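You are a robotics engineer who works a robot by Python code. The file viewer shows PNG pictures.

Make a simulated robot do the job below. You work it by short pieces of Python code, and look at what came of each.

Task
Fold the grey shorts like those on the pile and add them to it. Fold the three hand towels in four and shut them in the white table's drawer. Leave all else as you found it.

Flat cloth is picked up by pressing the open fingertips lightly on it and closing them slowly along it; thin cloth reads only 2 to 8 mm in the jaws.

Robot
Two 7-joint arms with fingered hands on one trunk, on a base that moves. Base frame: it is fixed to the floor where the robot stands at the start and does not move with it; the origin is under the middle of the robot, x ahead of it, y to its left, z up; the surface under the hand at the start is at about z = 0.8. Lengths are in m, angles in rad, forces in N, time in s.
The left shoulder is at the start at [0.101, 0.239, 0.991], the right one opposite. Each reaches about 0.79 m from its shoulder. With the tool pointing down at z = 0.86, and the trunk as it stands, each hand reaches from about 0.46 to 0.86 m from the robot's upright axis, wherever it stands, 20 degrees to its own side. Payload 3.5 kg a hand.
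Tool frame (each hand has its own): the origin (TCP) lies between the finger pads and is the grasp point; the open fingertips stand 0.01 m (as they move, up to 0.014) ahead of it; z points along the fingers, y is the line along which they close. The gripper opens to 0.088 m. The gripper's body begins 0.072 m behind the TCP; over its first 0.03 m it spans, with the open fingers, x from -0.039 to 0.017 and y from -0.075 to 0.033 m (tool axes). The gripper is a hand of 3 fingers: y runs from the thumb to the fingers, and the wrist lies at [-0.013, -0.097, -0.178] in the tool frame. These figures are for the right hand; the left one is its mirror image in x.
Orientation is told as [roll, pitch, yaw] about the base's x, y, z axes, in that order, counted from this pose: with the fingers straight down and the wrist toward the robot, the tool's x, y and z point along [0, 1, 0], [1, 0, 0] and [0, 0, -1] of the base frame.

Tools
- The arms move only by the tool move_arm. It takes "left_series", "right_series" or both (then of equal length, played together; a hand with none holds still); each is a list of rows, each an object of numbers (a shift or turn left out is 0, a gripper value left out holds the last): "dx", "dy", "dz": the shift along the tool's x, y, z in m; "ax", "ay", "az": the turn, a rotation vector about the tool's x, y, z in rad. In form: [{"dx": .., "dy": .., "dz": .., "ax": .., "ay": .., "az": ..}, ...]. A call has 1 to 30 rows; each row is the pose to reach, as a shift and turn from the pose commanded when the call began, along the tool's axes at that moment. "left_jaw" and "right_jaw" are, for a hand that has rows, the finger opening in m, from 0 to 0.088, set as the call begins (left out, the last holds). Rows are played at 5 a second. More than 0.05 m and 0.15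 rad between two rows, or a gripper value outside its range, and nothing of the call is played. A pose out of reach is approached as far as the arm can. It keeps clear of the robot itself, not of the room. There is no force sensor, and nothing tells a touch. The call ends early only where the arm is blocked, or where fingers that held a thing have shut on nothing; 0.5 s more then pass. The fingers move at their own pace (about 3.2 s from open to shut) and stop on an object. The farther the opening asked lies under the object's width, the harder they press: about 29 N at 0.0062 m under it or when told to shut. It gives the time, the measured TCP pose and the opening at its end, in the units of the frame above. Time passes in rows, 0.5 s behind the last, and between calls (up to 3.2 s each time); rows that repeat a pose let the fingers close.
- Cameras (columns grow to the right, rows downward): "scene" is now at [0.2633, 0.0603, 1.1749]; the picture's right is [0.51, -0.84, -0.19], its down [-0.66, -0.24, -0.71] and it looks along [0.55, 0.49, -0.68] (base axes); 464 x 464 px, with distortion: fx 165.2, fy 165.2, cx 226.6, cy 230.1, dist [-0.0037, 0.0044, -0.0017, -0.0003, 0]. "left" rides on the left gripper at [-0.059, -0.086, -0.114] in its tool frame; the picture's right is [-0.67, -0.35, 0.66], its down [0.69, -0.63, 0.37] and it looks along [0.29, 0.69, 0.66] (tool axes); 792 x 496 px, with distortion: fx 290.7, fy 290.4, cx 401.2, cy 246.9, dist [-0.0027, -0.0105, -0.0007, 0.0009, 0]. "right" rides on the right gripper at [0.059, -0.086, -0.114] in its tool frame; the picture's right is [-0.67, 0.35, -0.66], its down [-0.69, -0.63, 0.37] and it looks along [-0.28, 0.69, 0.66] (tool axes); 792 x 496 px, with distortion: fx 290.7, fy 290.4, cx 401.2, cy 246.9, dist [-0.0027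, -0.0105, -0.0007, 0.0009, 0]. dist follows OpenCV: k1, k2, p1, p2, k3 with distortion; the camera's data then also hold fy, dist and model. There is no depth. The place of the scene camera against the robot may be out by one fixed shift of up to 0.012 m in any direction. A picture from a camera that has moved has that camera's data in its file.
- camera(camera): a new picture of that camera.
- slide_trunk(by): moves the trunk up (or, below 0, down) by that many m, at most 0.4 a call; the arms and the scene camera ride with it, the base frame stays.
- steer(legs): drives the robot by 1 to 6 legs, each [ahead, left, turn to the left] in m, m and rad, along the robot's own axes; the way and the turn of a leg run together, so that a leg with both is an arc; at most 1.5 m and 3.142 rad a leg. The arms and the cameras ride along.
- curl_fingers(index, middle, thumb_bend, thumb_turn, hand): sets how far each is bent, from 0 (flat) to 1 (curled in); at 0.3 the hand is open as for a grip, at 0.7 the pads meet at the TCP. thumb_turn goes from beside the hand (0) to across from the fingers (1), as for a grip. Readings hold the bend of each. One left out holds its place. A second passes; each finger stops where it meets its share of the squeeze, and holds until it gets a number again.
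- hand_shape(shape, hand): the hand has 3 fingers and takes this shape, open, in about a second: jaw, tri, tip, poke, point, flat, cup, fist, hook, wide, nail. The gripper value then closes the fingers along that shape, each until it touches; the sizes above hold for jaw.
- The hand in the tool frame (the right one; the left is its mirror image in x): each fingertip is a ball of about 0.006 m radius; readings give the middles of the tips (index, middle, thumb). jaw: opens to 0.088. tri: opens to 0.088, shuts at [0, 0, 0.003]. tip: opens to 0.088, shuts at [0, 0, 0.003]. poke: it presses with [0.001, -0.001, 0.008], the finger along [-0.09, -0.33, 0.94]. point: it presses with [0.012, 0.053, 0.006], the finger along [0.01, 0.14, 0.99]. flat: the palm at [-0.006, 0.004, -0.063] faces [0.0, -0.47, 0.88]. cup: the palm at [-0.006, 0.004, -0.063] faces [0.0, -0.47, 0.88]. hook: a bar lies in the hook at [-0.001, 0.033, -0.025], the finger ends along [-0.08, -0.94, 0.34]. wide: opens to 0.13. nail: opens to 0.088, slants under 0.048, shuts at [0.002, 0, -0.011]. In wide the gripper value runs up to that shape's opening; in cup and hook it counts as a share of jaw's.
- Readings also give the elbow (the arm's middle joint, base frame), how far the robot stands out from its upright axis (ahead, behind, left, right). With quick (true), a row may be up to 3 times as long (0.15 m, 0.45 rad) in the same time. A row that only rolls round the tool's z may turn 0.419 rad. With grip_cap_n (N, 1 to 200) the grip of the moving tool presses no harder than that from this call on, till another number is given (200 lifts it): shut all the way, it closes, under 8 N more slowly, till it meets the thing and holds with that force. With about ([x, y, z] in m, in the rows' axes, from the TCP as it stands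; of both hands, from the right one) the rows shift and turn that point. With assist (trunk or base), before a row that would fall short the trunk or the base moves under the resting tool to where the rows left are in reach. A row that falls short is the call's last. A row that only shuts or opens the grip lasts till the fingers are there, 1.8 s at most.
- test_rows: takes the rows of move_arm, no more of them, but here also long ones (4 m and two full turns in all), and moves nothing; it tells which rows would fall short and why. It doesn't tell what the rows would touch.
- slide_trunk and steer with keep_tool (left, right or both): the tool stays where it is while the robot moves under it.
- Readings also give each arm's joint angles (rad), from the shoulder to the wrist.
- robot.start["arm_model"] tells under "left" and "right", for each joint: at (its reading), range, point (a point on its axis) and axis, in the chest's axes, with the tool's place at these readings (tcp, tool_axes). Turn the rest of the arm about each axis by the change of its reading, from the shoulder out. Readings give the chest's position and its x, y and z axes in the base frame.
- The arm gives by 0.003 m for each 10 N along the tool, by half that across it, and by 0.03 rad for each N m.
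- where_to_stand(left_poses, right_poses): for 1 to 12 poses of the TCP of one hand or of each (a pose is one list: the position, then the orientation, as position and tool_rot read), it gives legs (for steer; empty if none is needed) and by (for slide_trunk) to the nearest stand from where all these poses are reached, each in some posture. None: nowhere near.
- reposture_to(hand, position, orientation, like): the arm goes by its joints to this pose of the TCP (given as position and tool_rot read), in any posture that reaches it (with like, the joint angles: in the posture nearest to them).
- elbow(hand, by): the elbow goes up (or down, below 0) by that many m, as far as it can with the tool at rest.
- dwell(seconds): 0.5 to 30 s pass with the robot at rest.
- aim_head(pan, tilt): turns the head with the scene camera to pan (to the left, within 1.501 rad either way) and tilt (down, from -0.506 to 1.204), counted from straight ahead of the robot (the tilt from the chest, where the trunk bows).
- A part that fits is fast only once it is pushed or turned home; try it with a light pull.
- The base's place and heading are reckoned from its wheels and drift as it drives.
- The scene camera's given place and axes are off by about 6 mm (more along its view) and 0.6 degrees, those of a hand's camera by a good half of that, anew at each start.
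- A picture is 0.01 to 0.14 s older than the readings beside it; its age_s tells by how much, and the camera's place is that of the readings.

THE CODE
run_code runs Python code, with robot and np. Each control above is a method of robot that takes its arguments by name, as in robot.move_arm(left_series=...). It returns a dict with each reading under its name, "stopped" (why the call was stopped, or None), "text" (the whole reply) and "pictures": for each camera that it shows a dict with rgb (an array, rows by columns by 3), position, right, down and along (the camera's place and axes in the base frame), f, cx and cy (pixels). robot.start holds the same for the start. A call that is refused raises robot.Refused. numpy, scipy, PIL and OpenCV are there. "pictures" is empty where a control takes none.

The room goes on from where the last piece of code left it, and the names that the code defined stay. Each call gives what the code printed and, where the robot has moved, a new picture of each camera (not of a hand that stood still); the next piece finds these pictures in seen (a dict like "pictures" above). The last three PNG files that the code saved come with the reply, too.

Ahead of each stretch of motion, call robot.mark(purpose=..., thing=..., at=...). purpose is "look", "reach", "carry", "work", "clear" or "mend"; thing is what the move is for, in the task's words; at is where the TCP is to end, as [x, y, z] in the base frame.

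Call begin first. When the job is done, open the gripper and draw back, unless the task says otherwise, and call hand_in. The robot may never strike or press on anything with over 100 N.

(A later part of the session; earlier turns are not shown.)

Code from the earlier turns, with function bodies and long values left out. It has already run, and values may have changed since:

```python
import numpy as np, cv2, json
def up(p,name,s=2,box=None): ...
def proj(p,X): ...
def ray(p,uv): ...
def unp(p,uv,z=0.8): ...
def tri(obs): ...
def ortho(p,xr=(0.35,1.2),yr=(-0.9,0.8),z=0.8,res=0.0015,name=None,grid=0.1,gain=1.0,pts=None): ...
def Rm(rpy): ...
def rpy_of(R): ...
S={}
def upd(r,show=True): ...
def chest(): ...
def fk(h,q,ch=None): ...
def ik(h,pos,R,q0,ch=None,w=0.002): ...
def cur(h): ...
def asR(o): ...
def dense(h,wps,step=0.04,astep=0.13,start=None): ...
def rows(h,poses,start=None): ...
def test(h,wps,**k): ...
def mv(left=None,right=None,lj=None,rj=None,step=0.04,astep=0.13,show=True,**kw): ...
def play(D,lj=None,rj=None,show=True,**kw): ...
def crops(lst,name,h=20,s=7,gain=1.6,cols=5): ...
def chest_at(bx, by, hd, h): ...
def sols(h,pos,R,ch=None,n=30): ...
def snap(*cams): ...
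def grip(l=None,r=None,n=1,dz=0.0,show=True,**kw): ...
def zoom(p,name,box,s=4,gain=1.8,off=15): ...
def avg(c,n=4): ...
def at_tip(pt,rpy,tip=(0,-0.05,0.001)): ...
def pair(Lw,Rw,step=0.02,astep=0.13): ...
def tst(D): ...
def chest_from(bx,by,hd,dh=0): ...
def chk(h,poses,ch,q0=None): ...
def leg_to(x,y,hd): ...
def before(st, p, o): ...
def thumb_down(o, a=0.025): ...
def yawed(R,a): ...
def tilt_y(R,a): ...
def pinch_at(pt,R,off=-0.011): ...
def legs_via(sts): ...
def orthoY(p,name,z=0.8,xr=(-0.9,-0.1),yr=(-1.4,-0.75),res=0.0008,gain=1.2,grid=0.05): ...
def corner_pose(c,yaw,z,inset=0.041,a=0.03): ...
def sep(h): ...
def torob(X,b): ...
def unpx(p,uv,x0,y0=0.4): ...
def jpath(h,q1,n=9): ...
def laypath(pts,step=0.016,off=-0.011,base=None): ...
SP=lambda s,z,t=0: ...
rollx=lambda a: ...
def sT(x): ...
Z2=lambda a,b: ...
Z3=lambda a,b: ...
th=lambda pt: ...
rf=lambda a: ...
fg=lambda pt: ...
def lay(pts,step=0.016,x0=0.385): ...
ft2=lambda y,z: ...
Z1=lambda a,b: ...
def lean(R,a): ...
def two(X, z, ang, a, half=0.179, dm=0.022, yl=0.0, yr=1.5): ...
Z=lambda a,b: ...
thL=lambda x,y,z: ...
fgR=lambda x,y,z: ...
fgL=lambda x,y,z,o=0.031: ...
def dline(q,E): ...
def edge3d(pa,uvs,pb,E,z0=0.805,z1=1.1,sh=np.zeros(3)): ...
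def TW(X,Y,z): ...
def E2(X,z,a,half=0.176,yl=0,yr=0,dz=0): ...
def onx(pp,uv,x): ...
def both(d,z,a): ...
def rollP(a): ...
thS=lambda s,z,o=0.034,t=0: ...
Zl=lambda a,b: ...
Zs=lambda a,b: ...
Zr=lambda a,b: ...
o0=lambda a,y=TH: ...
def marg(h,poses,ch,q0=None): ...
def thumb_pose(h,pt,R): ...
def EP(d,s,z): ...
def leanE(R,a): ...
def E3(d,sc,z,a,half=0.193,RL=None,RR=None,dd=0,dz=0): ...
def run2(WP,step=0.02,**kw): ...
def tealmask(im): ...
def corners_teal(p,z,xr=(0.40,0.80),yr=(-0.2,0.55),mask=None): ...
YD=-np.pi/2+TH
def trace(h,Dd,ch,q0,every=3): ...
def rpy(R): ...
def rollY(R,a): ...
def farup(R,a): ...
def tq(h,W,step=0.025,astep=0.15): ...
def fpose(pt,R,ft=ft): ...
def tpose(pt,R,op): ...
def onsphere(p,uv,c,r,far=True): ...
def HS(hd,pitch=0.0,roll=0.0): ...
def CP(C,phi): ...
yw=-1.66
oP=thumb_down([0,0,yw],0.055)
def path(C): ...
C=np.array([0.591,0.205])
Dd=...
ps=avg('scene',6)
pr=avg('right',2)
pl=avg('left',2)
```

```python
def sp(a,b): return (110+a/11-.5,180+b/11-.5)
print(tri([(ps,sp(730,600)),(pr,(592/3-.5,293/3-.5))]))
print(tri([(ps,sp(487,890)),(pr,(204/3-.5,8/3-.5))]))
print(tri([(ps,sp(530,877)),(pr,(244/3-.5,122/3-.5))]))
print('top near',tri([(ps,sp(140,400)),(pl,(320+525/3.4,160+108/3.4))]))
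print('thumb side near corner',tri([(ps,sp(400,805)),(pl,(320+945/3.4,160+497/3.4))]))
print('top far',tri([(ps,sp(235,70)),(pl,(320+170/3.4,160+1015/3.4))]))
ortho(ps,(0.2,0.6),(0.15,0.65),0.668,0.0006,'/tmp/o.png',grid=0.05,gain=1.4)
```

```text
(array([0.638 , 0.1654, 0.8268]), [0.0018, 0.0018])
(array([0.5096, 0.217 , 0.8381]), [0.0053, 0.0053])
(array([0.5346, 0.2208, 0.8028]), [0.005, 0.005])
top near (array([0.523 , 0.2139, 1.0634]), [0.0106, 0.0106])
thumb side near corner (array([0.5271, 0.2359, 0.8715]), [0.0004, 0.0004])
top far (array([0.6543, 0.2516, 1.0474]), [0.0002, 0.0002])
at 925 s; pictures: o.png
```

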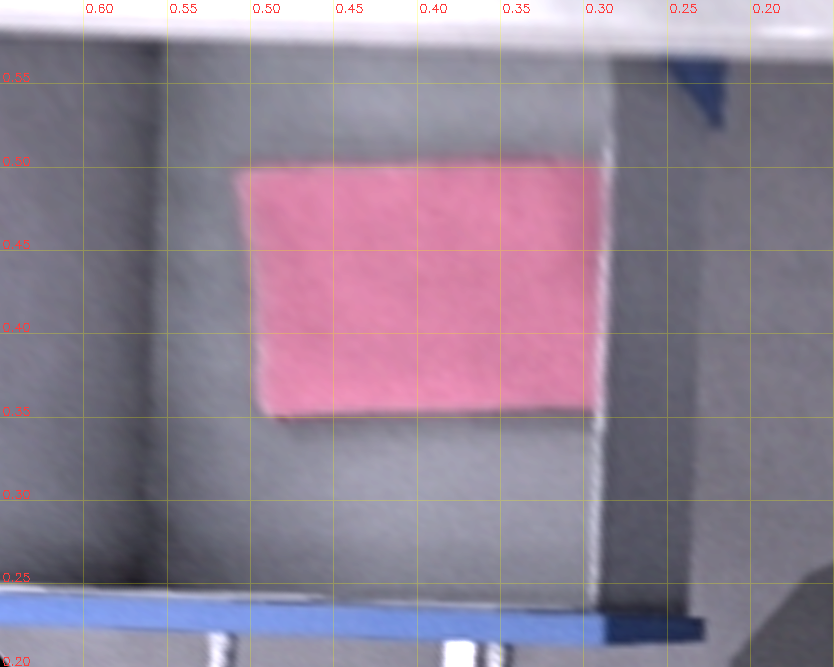

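```python
XD=0.424
W=[((0.55,0.30,1.06),o0(-0.2,YD),0.02),((0.47,0.47,1.06),o0(-0.35,YD),0.025),((XD+0.012,0.60,1.05),o0(-0.5,YD),0.018),((XD+0.012,0.632,1.02),o0(-0.55,YD),0.012),((XD+0.012,0.632,0.95),o0(-0.55,YD),0.014)]
Dd=dense('left',W,0.02,0.1)
q=trace('left',Dd,None,S['left_joint angles'],6)
robot.mark(purpose='carry',thing='teal hand towel',at=[XD,0.315,0.715])
if tst({'left':Dd}): play({'left':Dd})
print(sep('left'))
ps=avg('scene',4);pl=avg('left',2)
zoom(ps,'/tmp/s.png',(0,220,170,380),6,gain=1.9,off=10)
```

```text
[0.585 0.222 1.047] 0.0 m0.88 [ 1.2   1.13 -0.67  1.48 -1.89  1.98  1.5 ] [0.36 0.42 1.15]
   [0.54  0.321 1.06 ] 0.0 m0.83 [ 1.08  1.41 -0.62  1.59 -1.83  2.03  1.36] [0.29 0.47 1.18]
   [0.48  0.449 1.06 ] 0.0 m0.81 [ 0.85  1.76 -0.61  1.57 -1.69  1.98  1.04] [0.21 0.5  1.23]
   [0.449 0.551 1.054] 0.0 m0.68 [ 0.74  1.89 -0.69  1.4  -1.68  1.94  0.75] [0.18 0.5  1.25]
   [0.436 0.624 1.028] 0.0 m0.71 [ 0.69  1.86 -0.75  1.22 -1.72  1.87  0.6 ] [0.19 0.5  1.24]
   [0.436 0.632 0.95 ] 0.0 m0.79 [ 0.57  1.78 -0.79  1.22 -1.63  1.62  0.68] [0.19 0.5  1.21]
min marg 0.67 maxerr 0.000
t 932.4 stopped None
  left [0.4367, 0.6323, 0.9497] [0.0, 0.55, -1.621] gap 0.0 q [0.548, 1.796, -0.77, 1.237, -1.616, 1.613, 0.691] elb [0.191, 0.505, 1.217]
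  right [0.533, -0.2403, 0.9593] [0.007, -0.457, 0.593] gap 0.049 q [0.796, 1.539, -0.972, 2.292, 0.48, -0.447, 1.251] elb [0.222, -0.553, 1.161]
  base [0.0722, -0.0254, -0.02] trunk [-0.238, 0.216] chest [0.0832, -0.0242, 1.1608] [0.9916, -0.0225, -0.1275] out [0.51, 0.26, 0.71, 0.59]
(0.0155, -0.013)
at 933 s; pictures: scene, left, s.png
```

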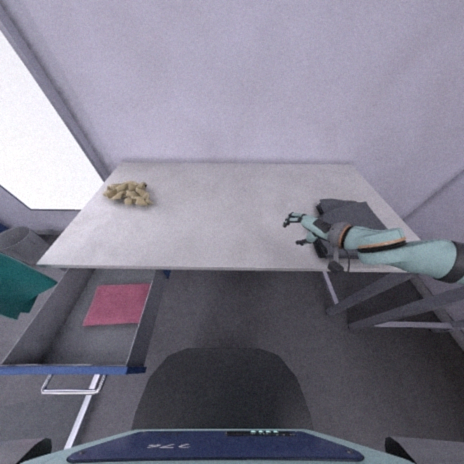

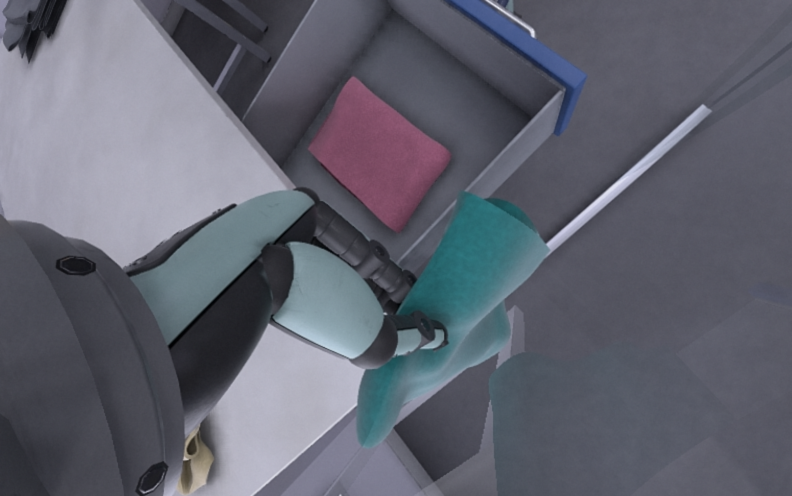

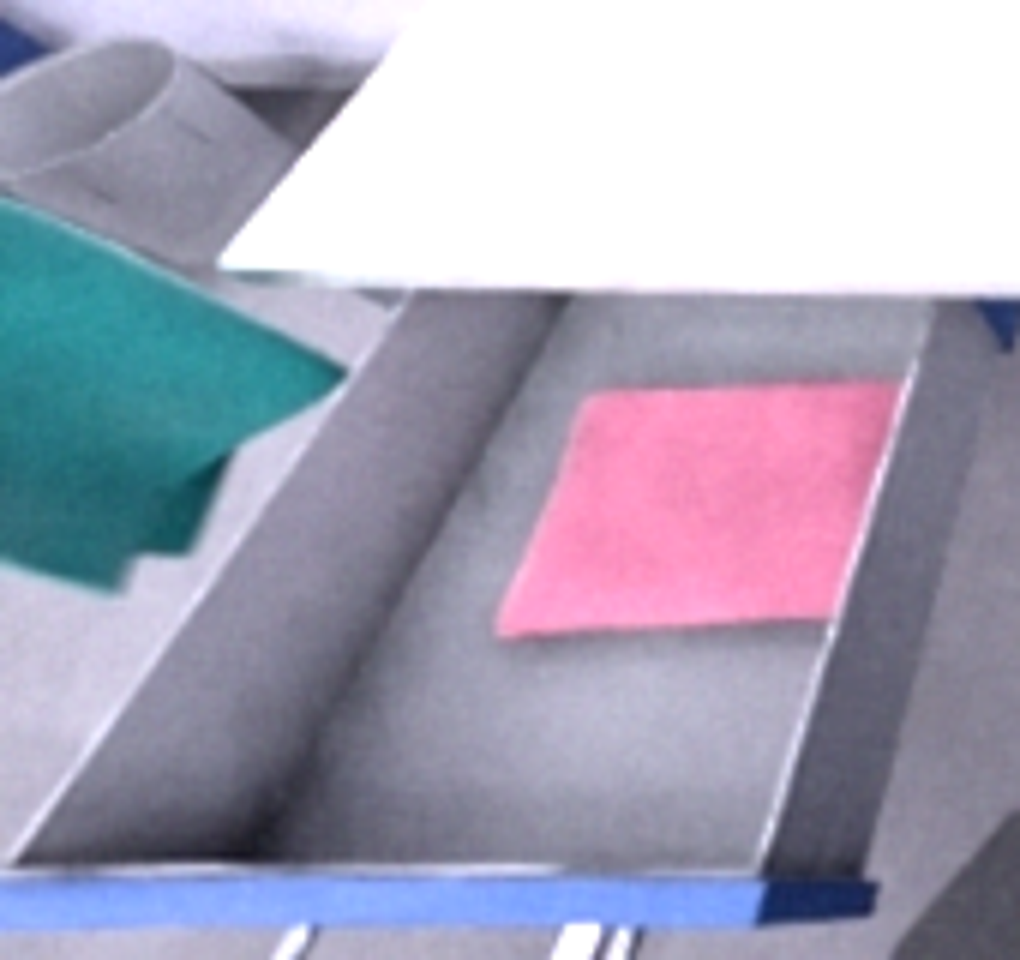

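```python
print(cur('left')[0],sep('left'),S['time_s'])
W=[((0.434,0.60,0.935),o0(-0.55,YD),0.014),((0.431,0.545,0.905),o0(-0.55,YD),0.014),((0.428,0.48,0.85),o0(-0.58,YD),0.014),((0.426,0.425,0.795),o0(-0.6,YD),0.014),((0.424,0.375,0.762),o0(-0.62,YD),0.012),((0.423,0.328,0.745),o0(-0.62,YD),0.01)]
Dd=dense('left',W,0.014,0.1)
q=trace('left',Dd,None,S['left_joint angles'],6)
robot.mark(purpose='carry',thing='teal hand towel',at=[0.423,0.318,0.715])
if tst({'left':Dd}): play({'left':Dd})
print(sep('left'))
ps=avg('scene',4);pl=avg('left',2)
zoom(ps,'/tmp/s.png',(20,240,180,380),6.5,gain=1.9,off=10)
zoom(pl,'/tmp/l.png',(250,60,792,496),2,gain=1.7,off=0)
```

```text
[0.4367 0.6323 0.9497] (0.0155, -0.013) 932.4
   [0.436 0.622 0.945] 0.0 m0.78 [ 0.54  1.79 -0.77  1.27 -1.62  1.59  0.74] [0.19 0.5  1.21]
   [0.432 0.556 0.911] 0.0 m0.74 [ 0.46  1.83 -0.77  1.57 -1.57  1.37  1.04] [0.18 0.5  1.22]
   [0.429 0.499 0.866] 0.0 m0.76 [ 0.45  1.76 -0.78  1.76 -1.72  1.25  1.34] [0.19 0.51 1.2 ]
   [0.427 0.443 0.813] 0.0 m0.65 [ 0.46  1.6  -0.84  1.86 -1.97  1.23  1.61] [0.2  0.51 1.16]
   [0.424 0.385 0.769] 0.0 m0.60 [ 0.51  1.42 -0.91  1.92 -2.23  1.28  1.83] [0.22 0.5  1.11]
   [0.423 0.328 0.745] 0.0 m0.45 [ 0.56  1.27 -0.98  1.95 -2.41  1.36  1.98] [0.24 0.48 1.07]
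min marg 0.45 maxerr 0.000
t 940.5 stopped None
  left [0.4244, 0.328, 0.7442] [0.0, 0.625, -1.62] gap 0.0 q [0.543, 1.271, -0.965, 1.958, -2.428, 1.377, 1.979] elb [0.244, 0.481, 1.068]
  right [0.533, -0.2411, 0.9591] [0.007, -0.457, 0.593] gap 0.049 q [0.796, 1.539, -0.972, 2.292, 0.48, -0.447, 1.251] elb [0.221, -0.553, 1.161]
  base [0.0722, -0.0254, -0.02] trunk [-0.238, 0.216] chest [0.0832, -0.0251, 1.1609] [0.9916, -0.0225, -0.1276] out [0.51, 0.26, 0.58, 0.59]
(0.0153, -0.0131)
at 940 s; pictures: scene, left, s.png, l.png
```

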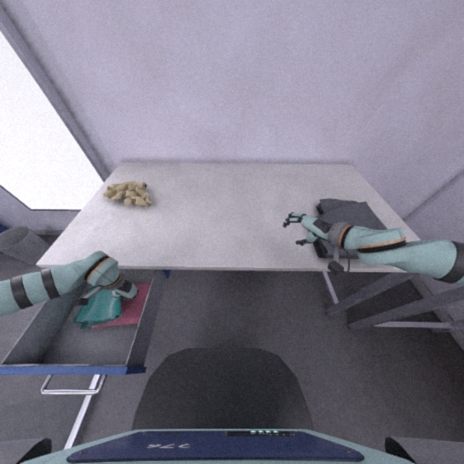

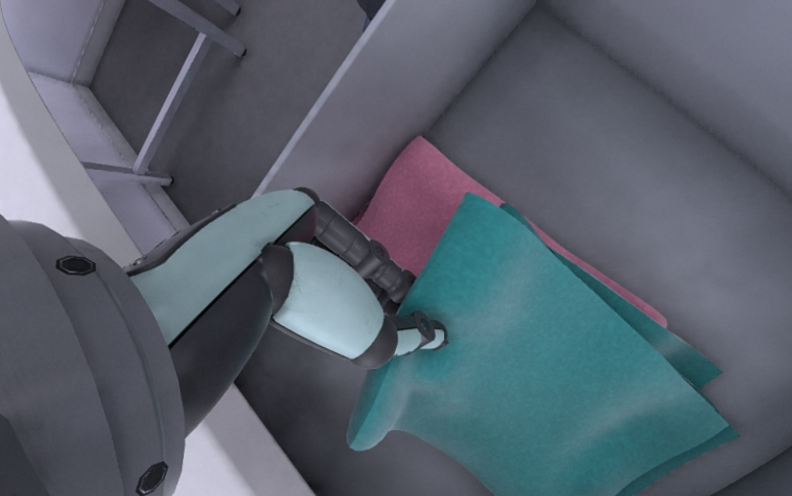

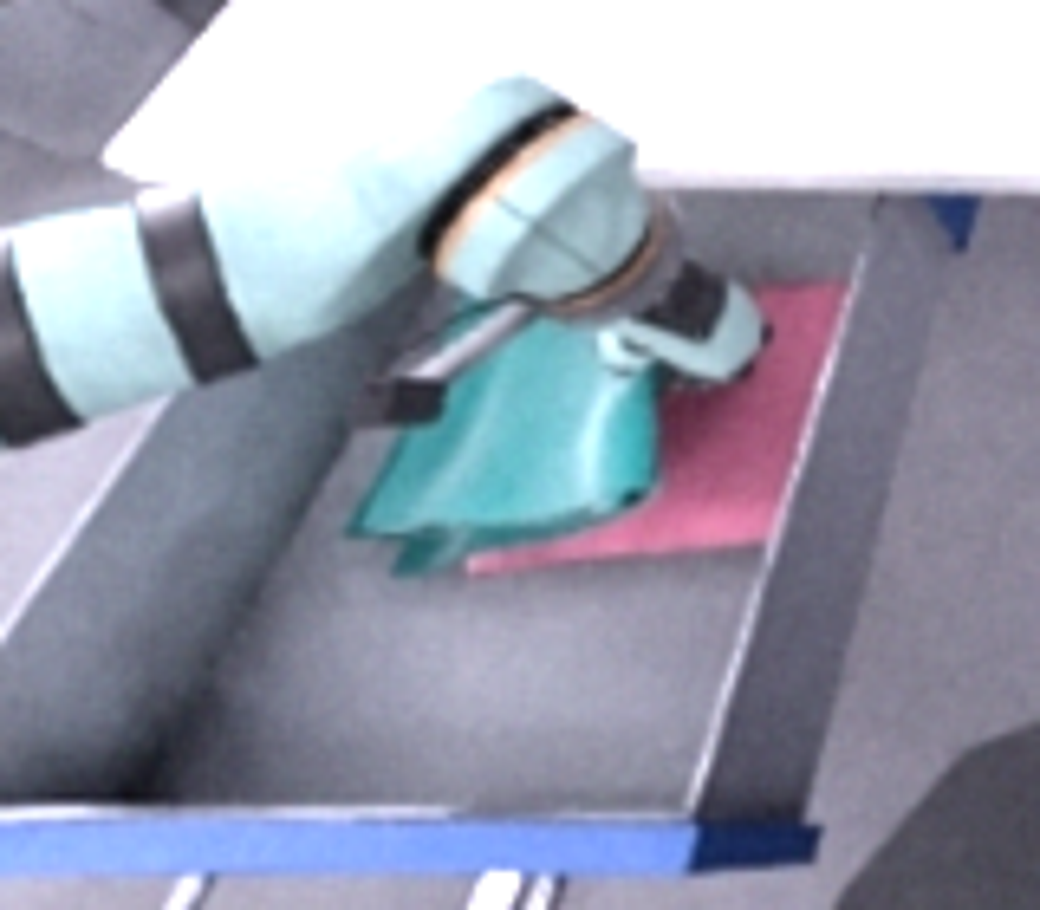

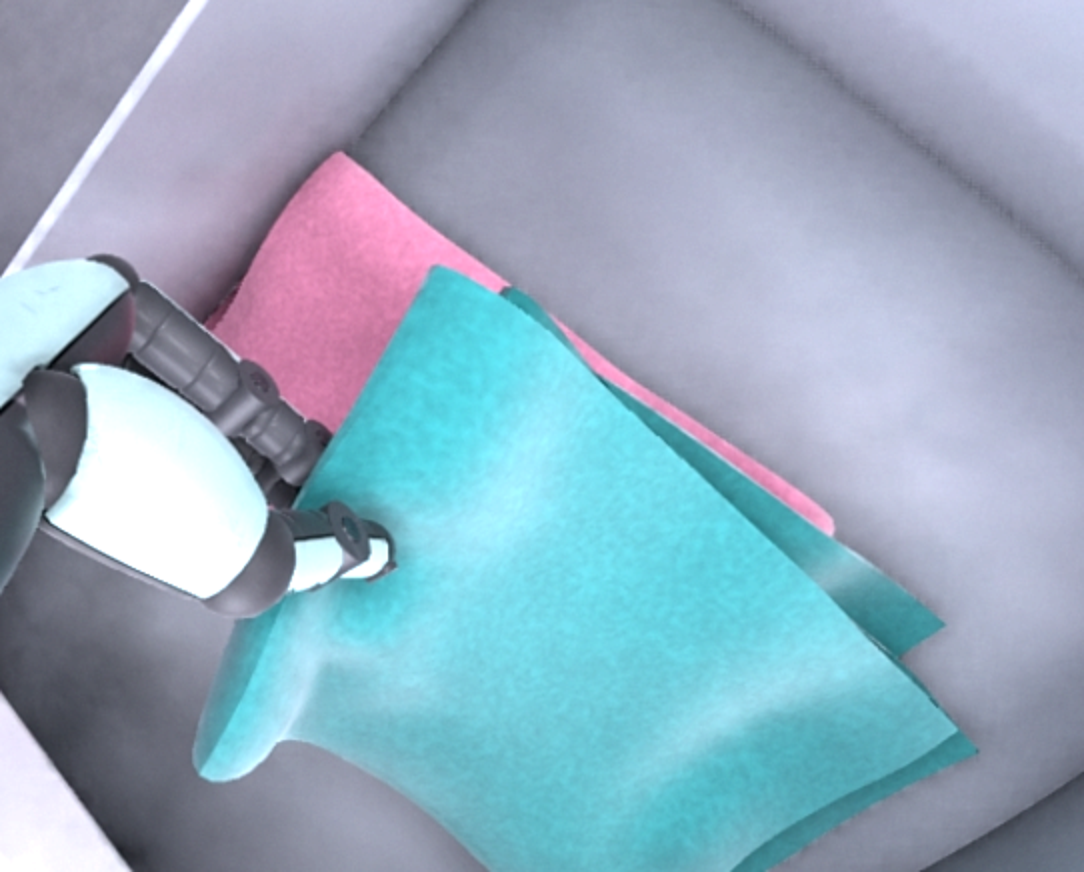

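```python
print(unp(pl,(255,195),0.768),unp(pl,(380,5),0.768))
print('pink near right corner',unp(pl,(420,136),0.665),'pink near left',unp(pl,(666,325),0.675))
print('corners',unp(pl,(722,372),0.652),unp(pl,(738,436),0.655),unp(pl,(728,427),0.66))
p,R=cur('left')
for t in [(0,0.035,-0.04),(0,0.033,-0.072),(0,0.05,-0.03),(0,0.02,-0.1)]: print((p+R@np.array(t)).round(3))
```

```text
[[0.4367 0.2349 0.768 ]] [[0.3315 0.2354 0.768 ]]
pink near right corner [[0.3569 0.2436 0.665 ]] pink near left [[0.3461 0.4463 0.675 ]]
corners [[0.3428 0.5014 0.652 ]] [[0.3652 0.5375 0.655 ]] [[0.3654 0.5251 0.66  ]]
[0.422 0.276 0.756]
[0.421 0.259 0.783]
[0.422 0.27  0.739]
[0.421 0.253 0.814]
at 940 s; pictures: none, as the robot has not moved
```

```python
Dd=dense('left',[((0.423,0.317,0.702),o0(-0.62,YD),0.008)],0.008)
play({'left':Dd},show=False);print(cur('left')[0])
pl=avg('left',2);zoom(pl,'/tmp/l0.png',(200,20,792,496),1.8,gain=1.8,off=0)
robot.mark(purpose='clear',thing='teal hand towel',at=[0.423,0.305,0.80])
grip(l=0.042,n=7,show=False);print(cur('left')[0],S['left_finger_gap'])
pl=avg('left',2);zoom(pl,'/tmp/l.png',(200,20,792,496),1.8,gain=1.8,off=0)
ps=avg('scene',4);zoom(ps,'/tmp/s.png',(50,260,170,350),8,gain=1.9,off=10)
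```

```text
[0.423  0.3175 0.7016]
[0.4228 0.3175 0.7013] 0.0419
at 944 s; pictures: scene, left, l0.png, l.png, s.png
```

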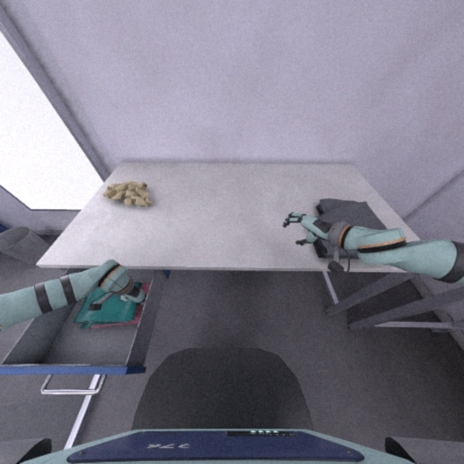

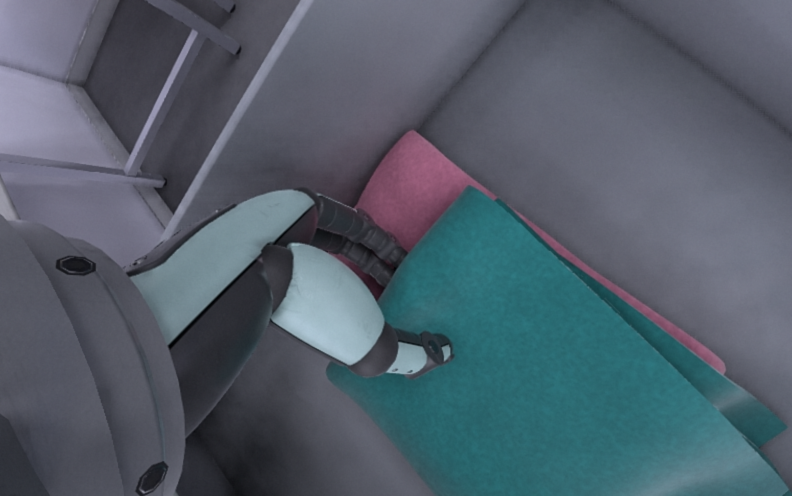

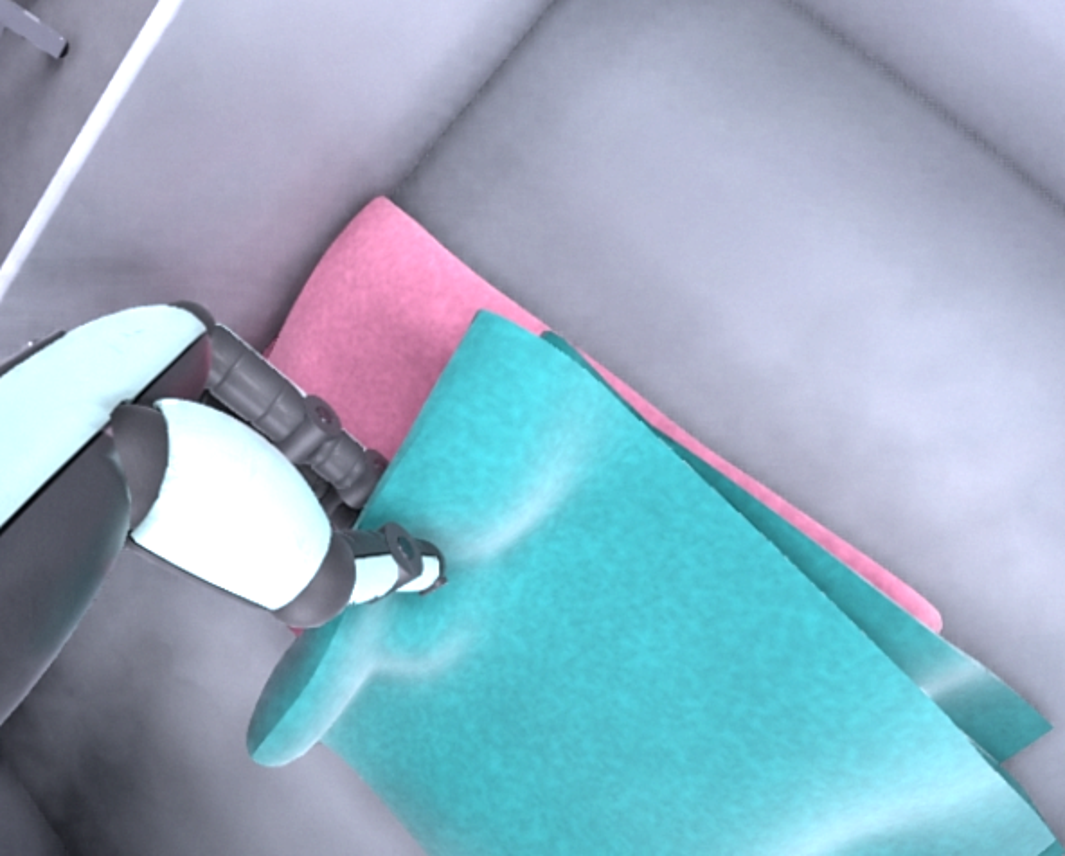

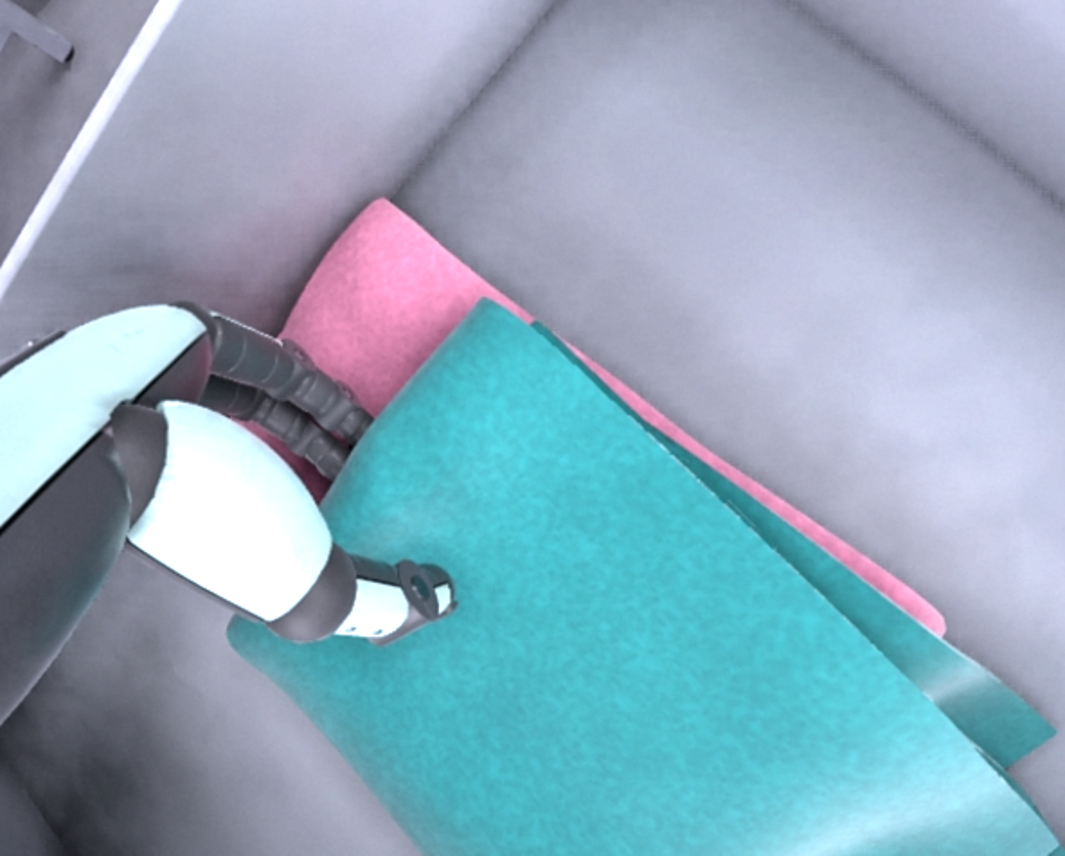

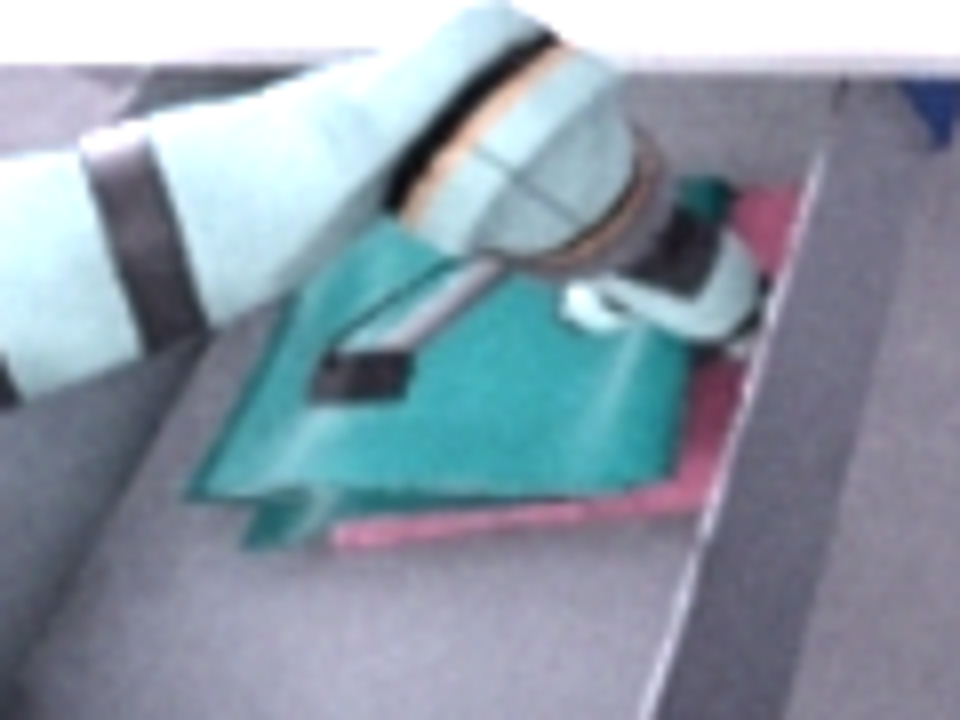

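```python
W=[((0.423,0.303,0.704),o0(-0.35,YD),0.006),((0.423,0.296,0.712),o0(-0.1,YD),0.006),((0.423,0.297,0.75),o0(0.0,YD),0.012),((0.425,0.33,0.84),o0(-0.25,YD),0.025)]
Dd=dense('left',W,0.01,0.08)
if tst({'left':Dd}): play({'left':Dd})
pl=avg('left',3);zoom(pl,'/tmp/l.png',(250,100,700,496),2.4,gain=1.8,off=0)
ps=avg('scene',6);zoom(ps,'/tmp/s.png',(50,260,170,350),9,gain=1.9,off=10)
```

```text
t 948.1 stopped None
  left [0.4248, 0.3297, 0.8407] [0.005, 0.258, -1.62] gap 0.0416 q [0.368, 1.538, -0.609, 2.005, -1.731, 1.234, 1.63] elb [0.201, 0.508, 1.138]
  right [0.5329, -0.2411, 0.959] [0.007, -0.457, 0.593] gap 0.049 q [0.796, 1.539, -0.972, 2.29, 0.48, -0.447, 1.25] elb [0.222, -0.553, 1.161]
  base [0.0722, -0.0254, -0.02] trunk [-0.238, 0.216] chest [0.0829, -0.0252, 1.1609] [0.9916, -0.0224, -0.1274] out [0.51, 0.26, 0.6, 0.59]
at 948 s; pictures: scene, left, l.png, s.png
```

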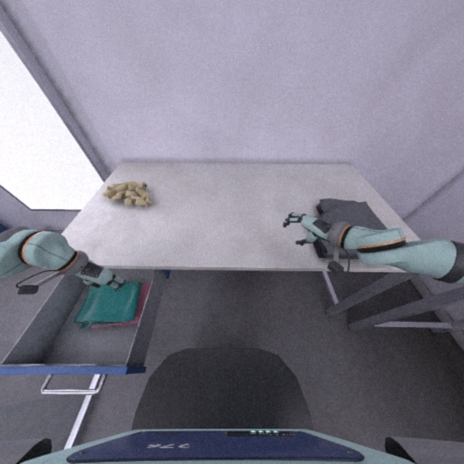

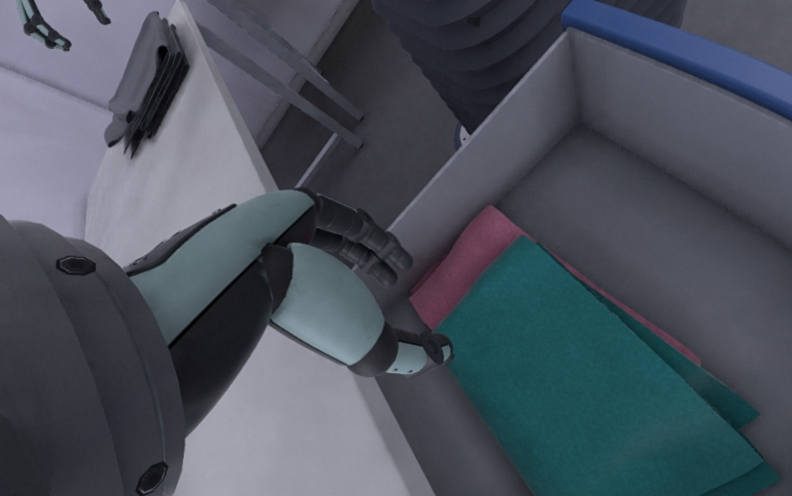

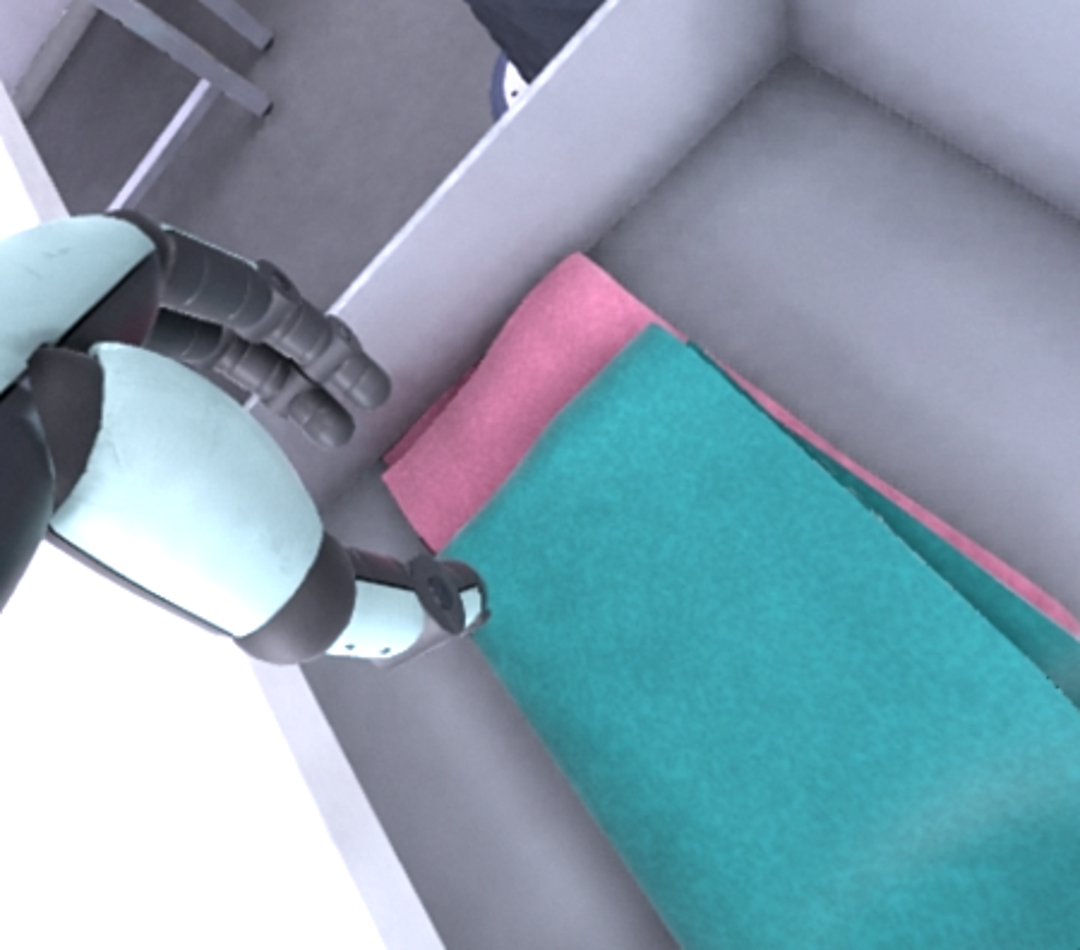

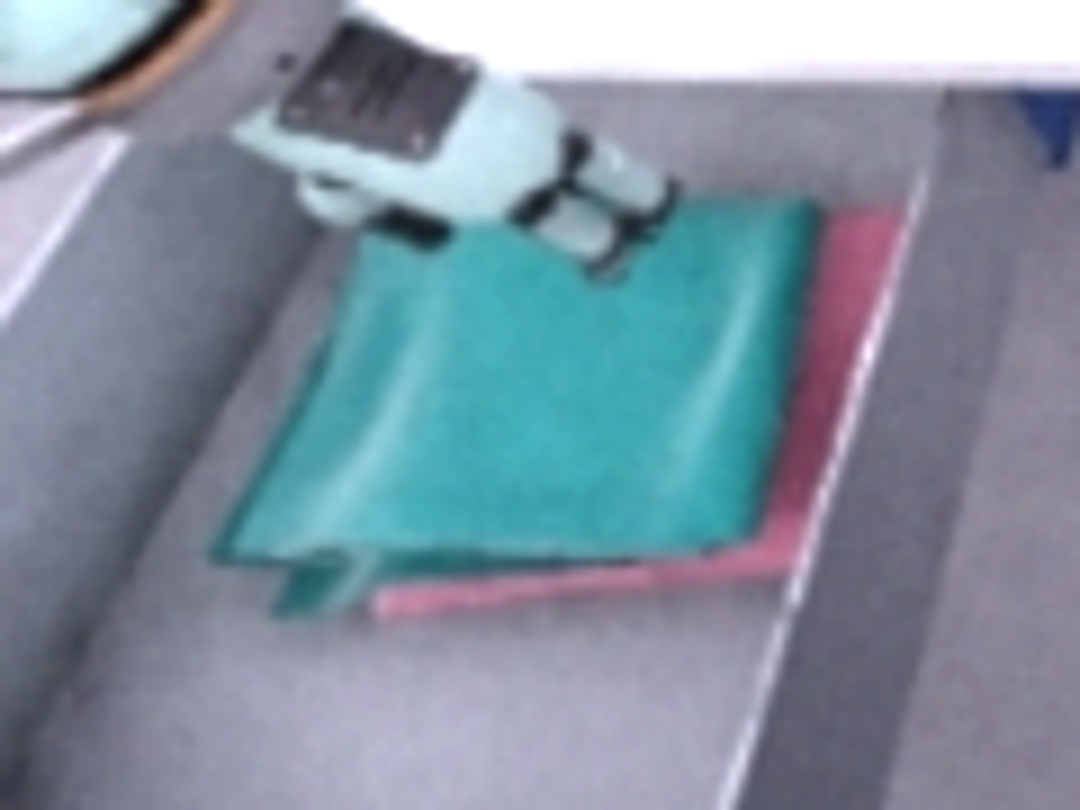

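```python
zoom(pl,'/tmp/l.png',(640,330,792,496),6,gain=2.2,off=0)
def sp(a,b): return (50+a/9-.5,260+b/9-.5)
print('bottom',tri([(ps,sp(273,617)),(pl,(760,414))]))
print('L3',tri([(ps,sp(208,560)),(pl,(780,484))]))
print('closed near',tri([(ps,sp(757,540)),(pl,(523,235))]))
print('pink near left',tri([(ps,sp(372,612)),(pl,(700,362))]))
ortho(pl,(0.28,0.58),(0.2,0.6),0.675,0.0004,'/tmp/o.png',grid=0.05,gain=1.7)
```

```text
bottom (array([0.3432, 0.4977, 0.664 ]), [0.0003, 0.0003])
L3 (array([0.3663, 0.5405, 0.657 ]), [0.0008, 0.0008])
closed near (array([0.3596, 0.3008, 0.691 ]), [0.0009, 0.0009])
pink near left (array([0.3432, 0.4531, 0.672 ]), [0.0011, 0.0011])
at 948 s; pictures: l.png, o.png
```

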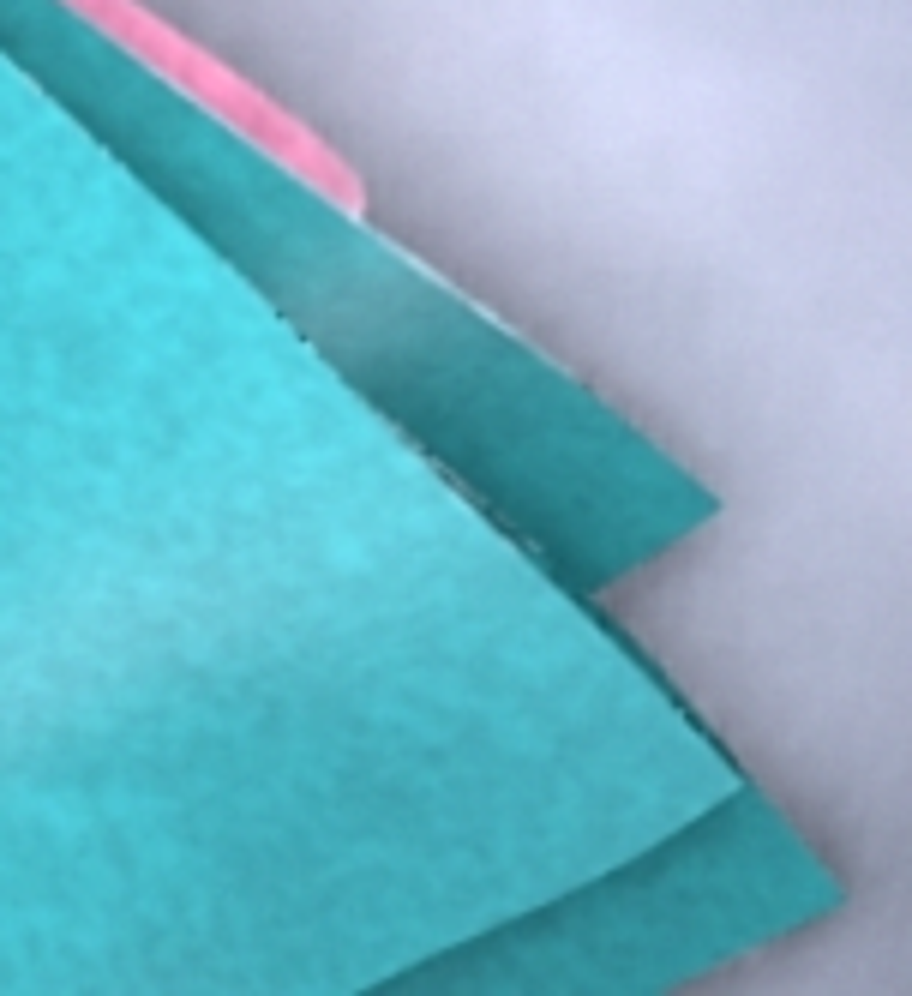

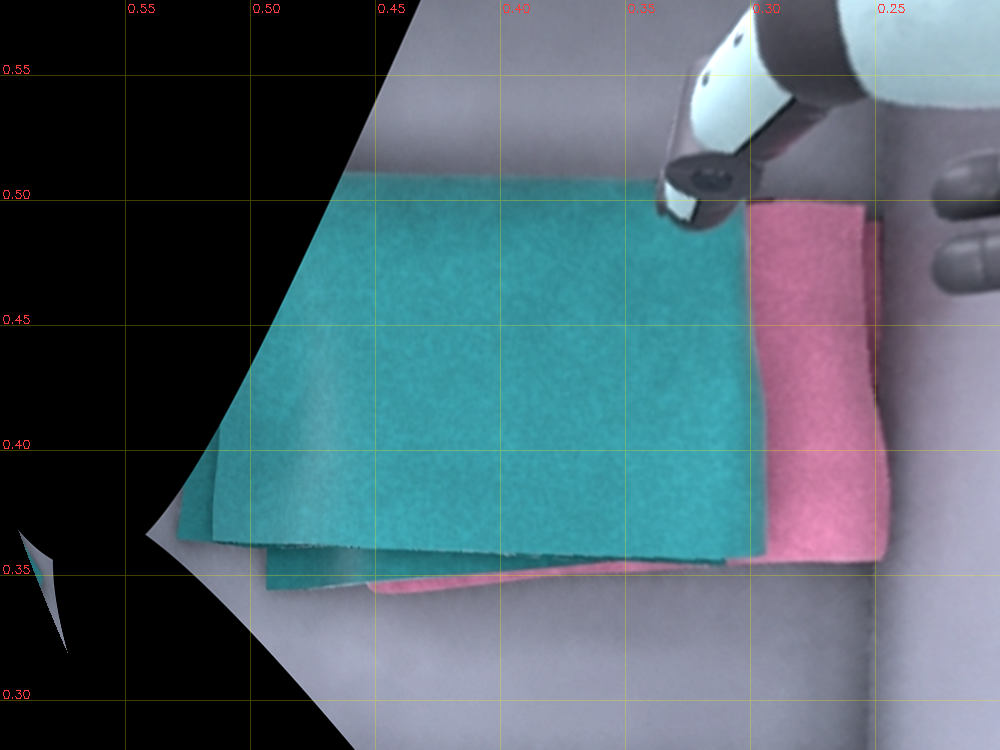

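```python
ps=avg('scene',12);pr=avg('right',6)
zoom(ps,'/tmp/s.png',(98,175,160,215),17,gain=1.5,off=20)
zoom(pr,'/tmp/r.png',(225,35,315,125),11,gain=2.2,off=20)
# back wall of the drawer from an earlier left-camera view
def campose(p,R):
    d=dict(pl);d['position']=np.array(p)+R@np.array([-0.059,-0.086,-0.114])
    Rc=cur('left')[1]
    for k in('right','down','along'): d[k]=R@(Rc.T@pl[k])
    return d
pe=campose((0.4924,0.4901,0.787),Rm([0.003,-0.822,-0.12]))
print(unp(pe,(476,356),0.645),unp(pe,(690,176),0.645))
```

```text
[[0.7473 0.5521 0.645 ]] [[0.7335 0.2158 0.645 ]]
at 948 s; pictures: s.png, r.png
```

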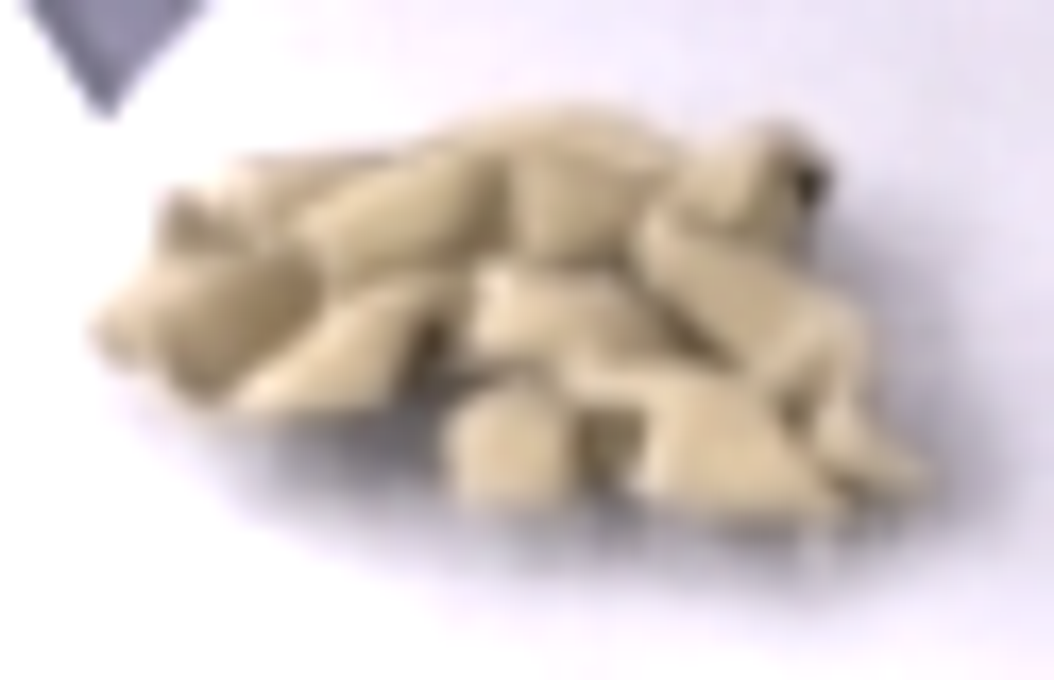

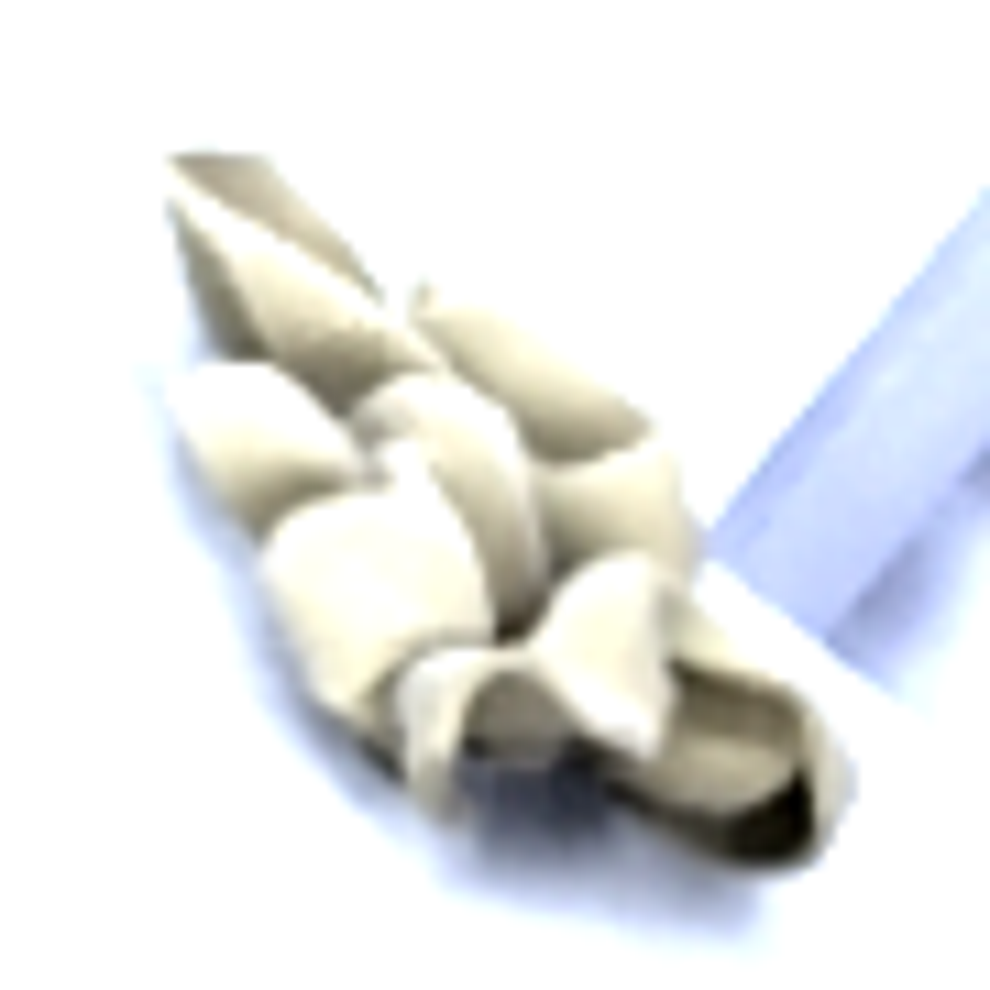

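```python
ch=chest_from(0.15,-0.025,-0.02)
Ph=np.array([0.775,0.30,0.885]);Rh=o0(0.35,0.3)
for s in sols('left',Ph,Rh,ch,n=20)[:8]: print(s)
q1,e,a=ik('left',Ph,Rh,np.array([0.8,0.8,-0.6,1.3,0.5,-0.8,1.0]),ch);print(q1.round(2),e)
print(marg('left',[((0.825,0.335,0.812),o0(0.3,0.3)),((0.7,0.36,0.812),o0(0.3,0.2)),((0.6,0.38,0.812),o0(0.3,0.1)),((0.53,0.39,0.812),o0(0.3,0.0))],ch,q1))
q0=np.array(S['left_joint angles'])
for t in np.linspace(0,1,9):
    p,R,pts=fk('left',q0+(q1-q0)*t,ch);print('  ',p.round(2),'z',R[:,2].round(1),'elb',pts[3].round(2),'wr',pts[5].round(2))
```

```text
(0.85, [0.72, 0.97, -0.66, 1.67, 0.57, -1.28, 1.55], [0.38, 0.42, 1.03])
(0.84, [0.85, 1.07, -0.88, 1.67, 0.6, -1.23, 1.71], [0.4, 0.43, 1.06])
(0.83, [1.35, 1.2, -1.64, 1.68, 0.62, -1.09, 2.13], [0.43, 0.42, 1.16])
(0.83, [1.18, 1.19, -1.39, 1.68, 0.62, -1.13, 1.99], [0.42, 0.43, 1.13])
(0.64, [0.54, 0.24, 0.17, 1.65, 0.28, -1.34, 0.69], [0.36, 0.27, 0.9])
(0.54, [0.57, 0.14, 0.27, 1.66, 0.23, -1.32, 0.56], [0.37, 0.24, 0.9])
(0.31, [1.76, 1.07, -2.26, 1.67, 0.57, -0.95, 2.5], [0.47, 0.38, 1.23])
(0.05, [1.66, -0.35, 2.1, 1.68, 2.61, 0.87, 1.56], [0.47, 0.04, 1.1])
[ 0.61  0.8  -0.42  1.66  0.52 -1.32  1.34] 1.9495487915672477e-05
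(0.4, 0.0, array([-0.43,  1.21, -0.06,  2.11,  0.28, -0.56,  1.21]), array([0.14, 0.49, 1.06]))
   [0.5  0.33 0.84] z [ 0.   0.3 -1. ] elb [0.28 0.51 1.14] wr [0.51 0.38 1.04]
   [0.56 0.26 0.87] z [ 0.2 -0.  -1. ] elb [0.29 0.5  1.11] wr [0.53 0.37 1.04]
   [0.63 0.22 0.91] z [ 0.4 -0.2 -0.9] elb [0.3  0.49 1.09] wr [0.54 0.36 1.03]
   [0.69 0.21 0.95] z [ 0.6 -0.3 -0.7] elb [0.31 0.48 1.07] wr [0.56 0.35 1.03]
   [0.74 0.22 0.99] z [ 0.8 -0.3 -0.6] elb [0.32 0.47 1.05] wr [0.57 0.33 1.03]
   [0.78 0.26 1.  ] z [ 0.8 -0.1 -0.6] elb [0.34 0.46 1.03] wr [0.59 0.32 1.02]
   [0.8  0.29 0.97] z [ 0.7  0.  -0.7] elb [0.35 0.44 1.01] wr [0.6  0.3  1.02]
   [0.8  0.3  0.93] z [ 0.6  0.1 -0.8] elb [0.36 0.42 1.  ] wr [0.61 0.29 1.02]
   [0.78 0.3  0.88] z [ 0.3  0.1 -0.9] elb [0.37 0.4  0.98] wr [0.63 0.27 1.02]
at 948 s; pictures: none, as the robot has not moved
```

```python
robot.mark(purpose='reach',thing='beige hand towel',at=[0.82,0.33,0.812])
upd(robot.steer(legs=[[0.075,0,0]]),False)
upd(robot.reposture_to(hand='left',position=Ph.tolist(),orientation=list(map(float,rpy(Rh))),like=[float(x) for x in q1]))
pl=avg('left',3);ps=avg('scene',8);pr=avg('right',4)
zoom(pl,'/tmp/l.png',(0,0,792,496),1.6,gain=1.3,off=0)
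```

```text
t 952.5 stopped None
  left [0.7752, 0.2998, 0.8849] [-0.003, -0.351, 0.305] gap 0.0416 q [0.6, 0.777, -0.374, 1.66, 0.508, -1.33, 1.312] elb [0.369, 0.393, 0.976]
  right [0.6061, -0.2429, 0.959] [0.007, -0.457, 0.593] gap 0.049 q [0.796, 1.541, -0.97, 2.293, 0.48, -0.447, 1.253] elb [0.2941, -0.555, 1.161]
  base [0.1469, -0.0245, -0.021] trunk [-0.237, 0.217] chest [0.1569, -0.027, 1.1608] [0.9915, -0.0225, -0.1284] out [0.66, 0.25, 0.5, 0.59]
at 953 s; pictures: scene, right, left, l.png
```

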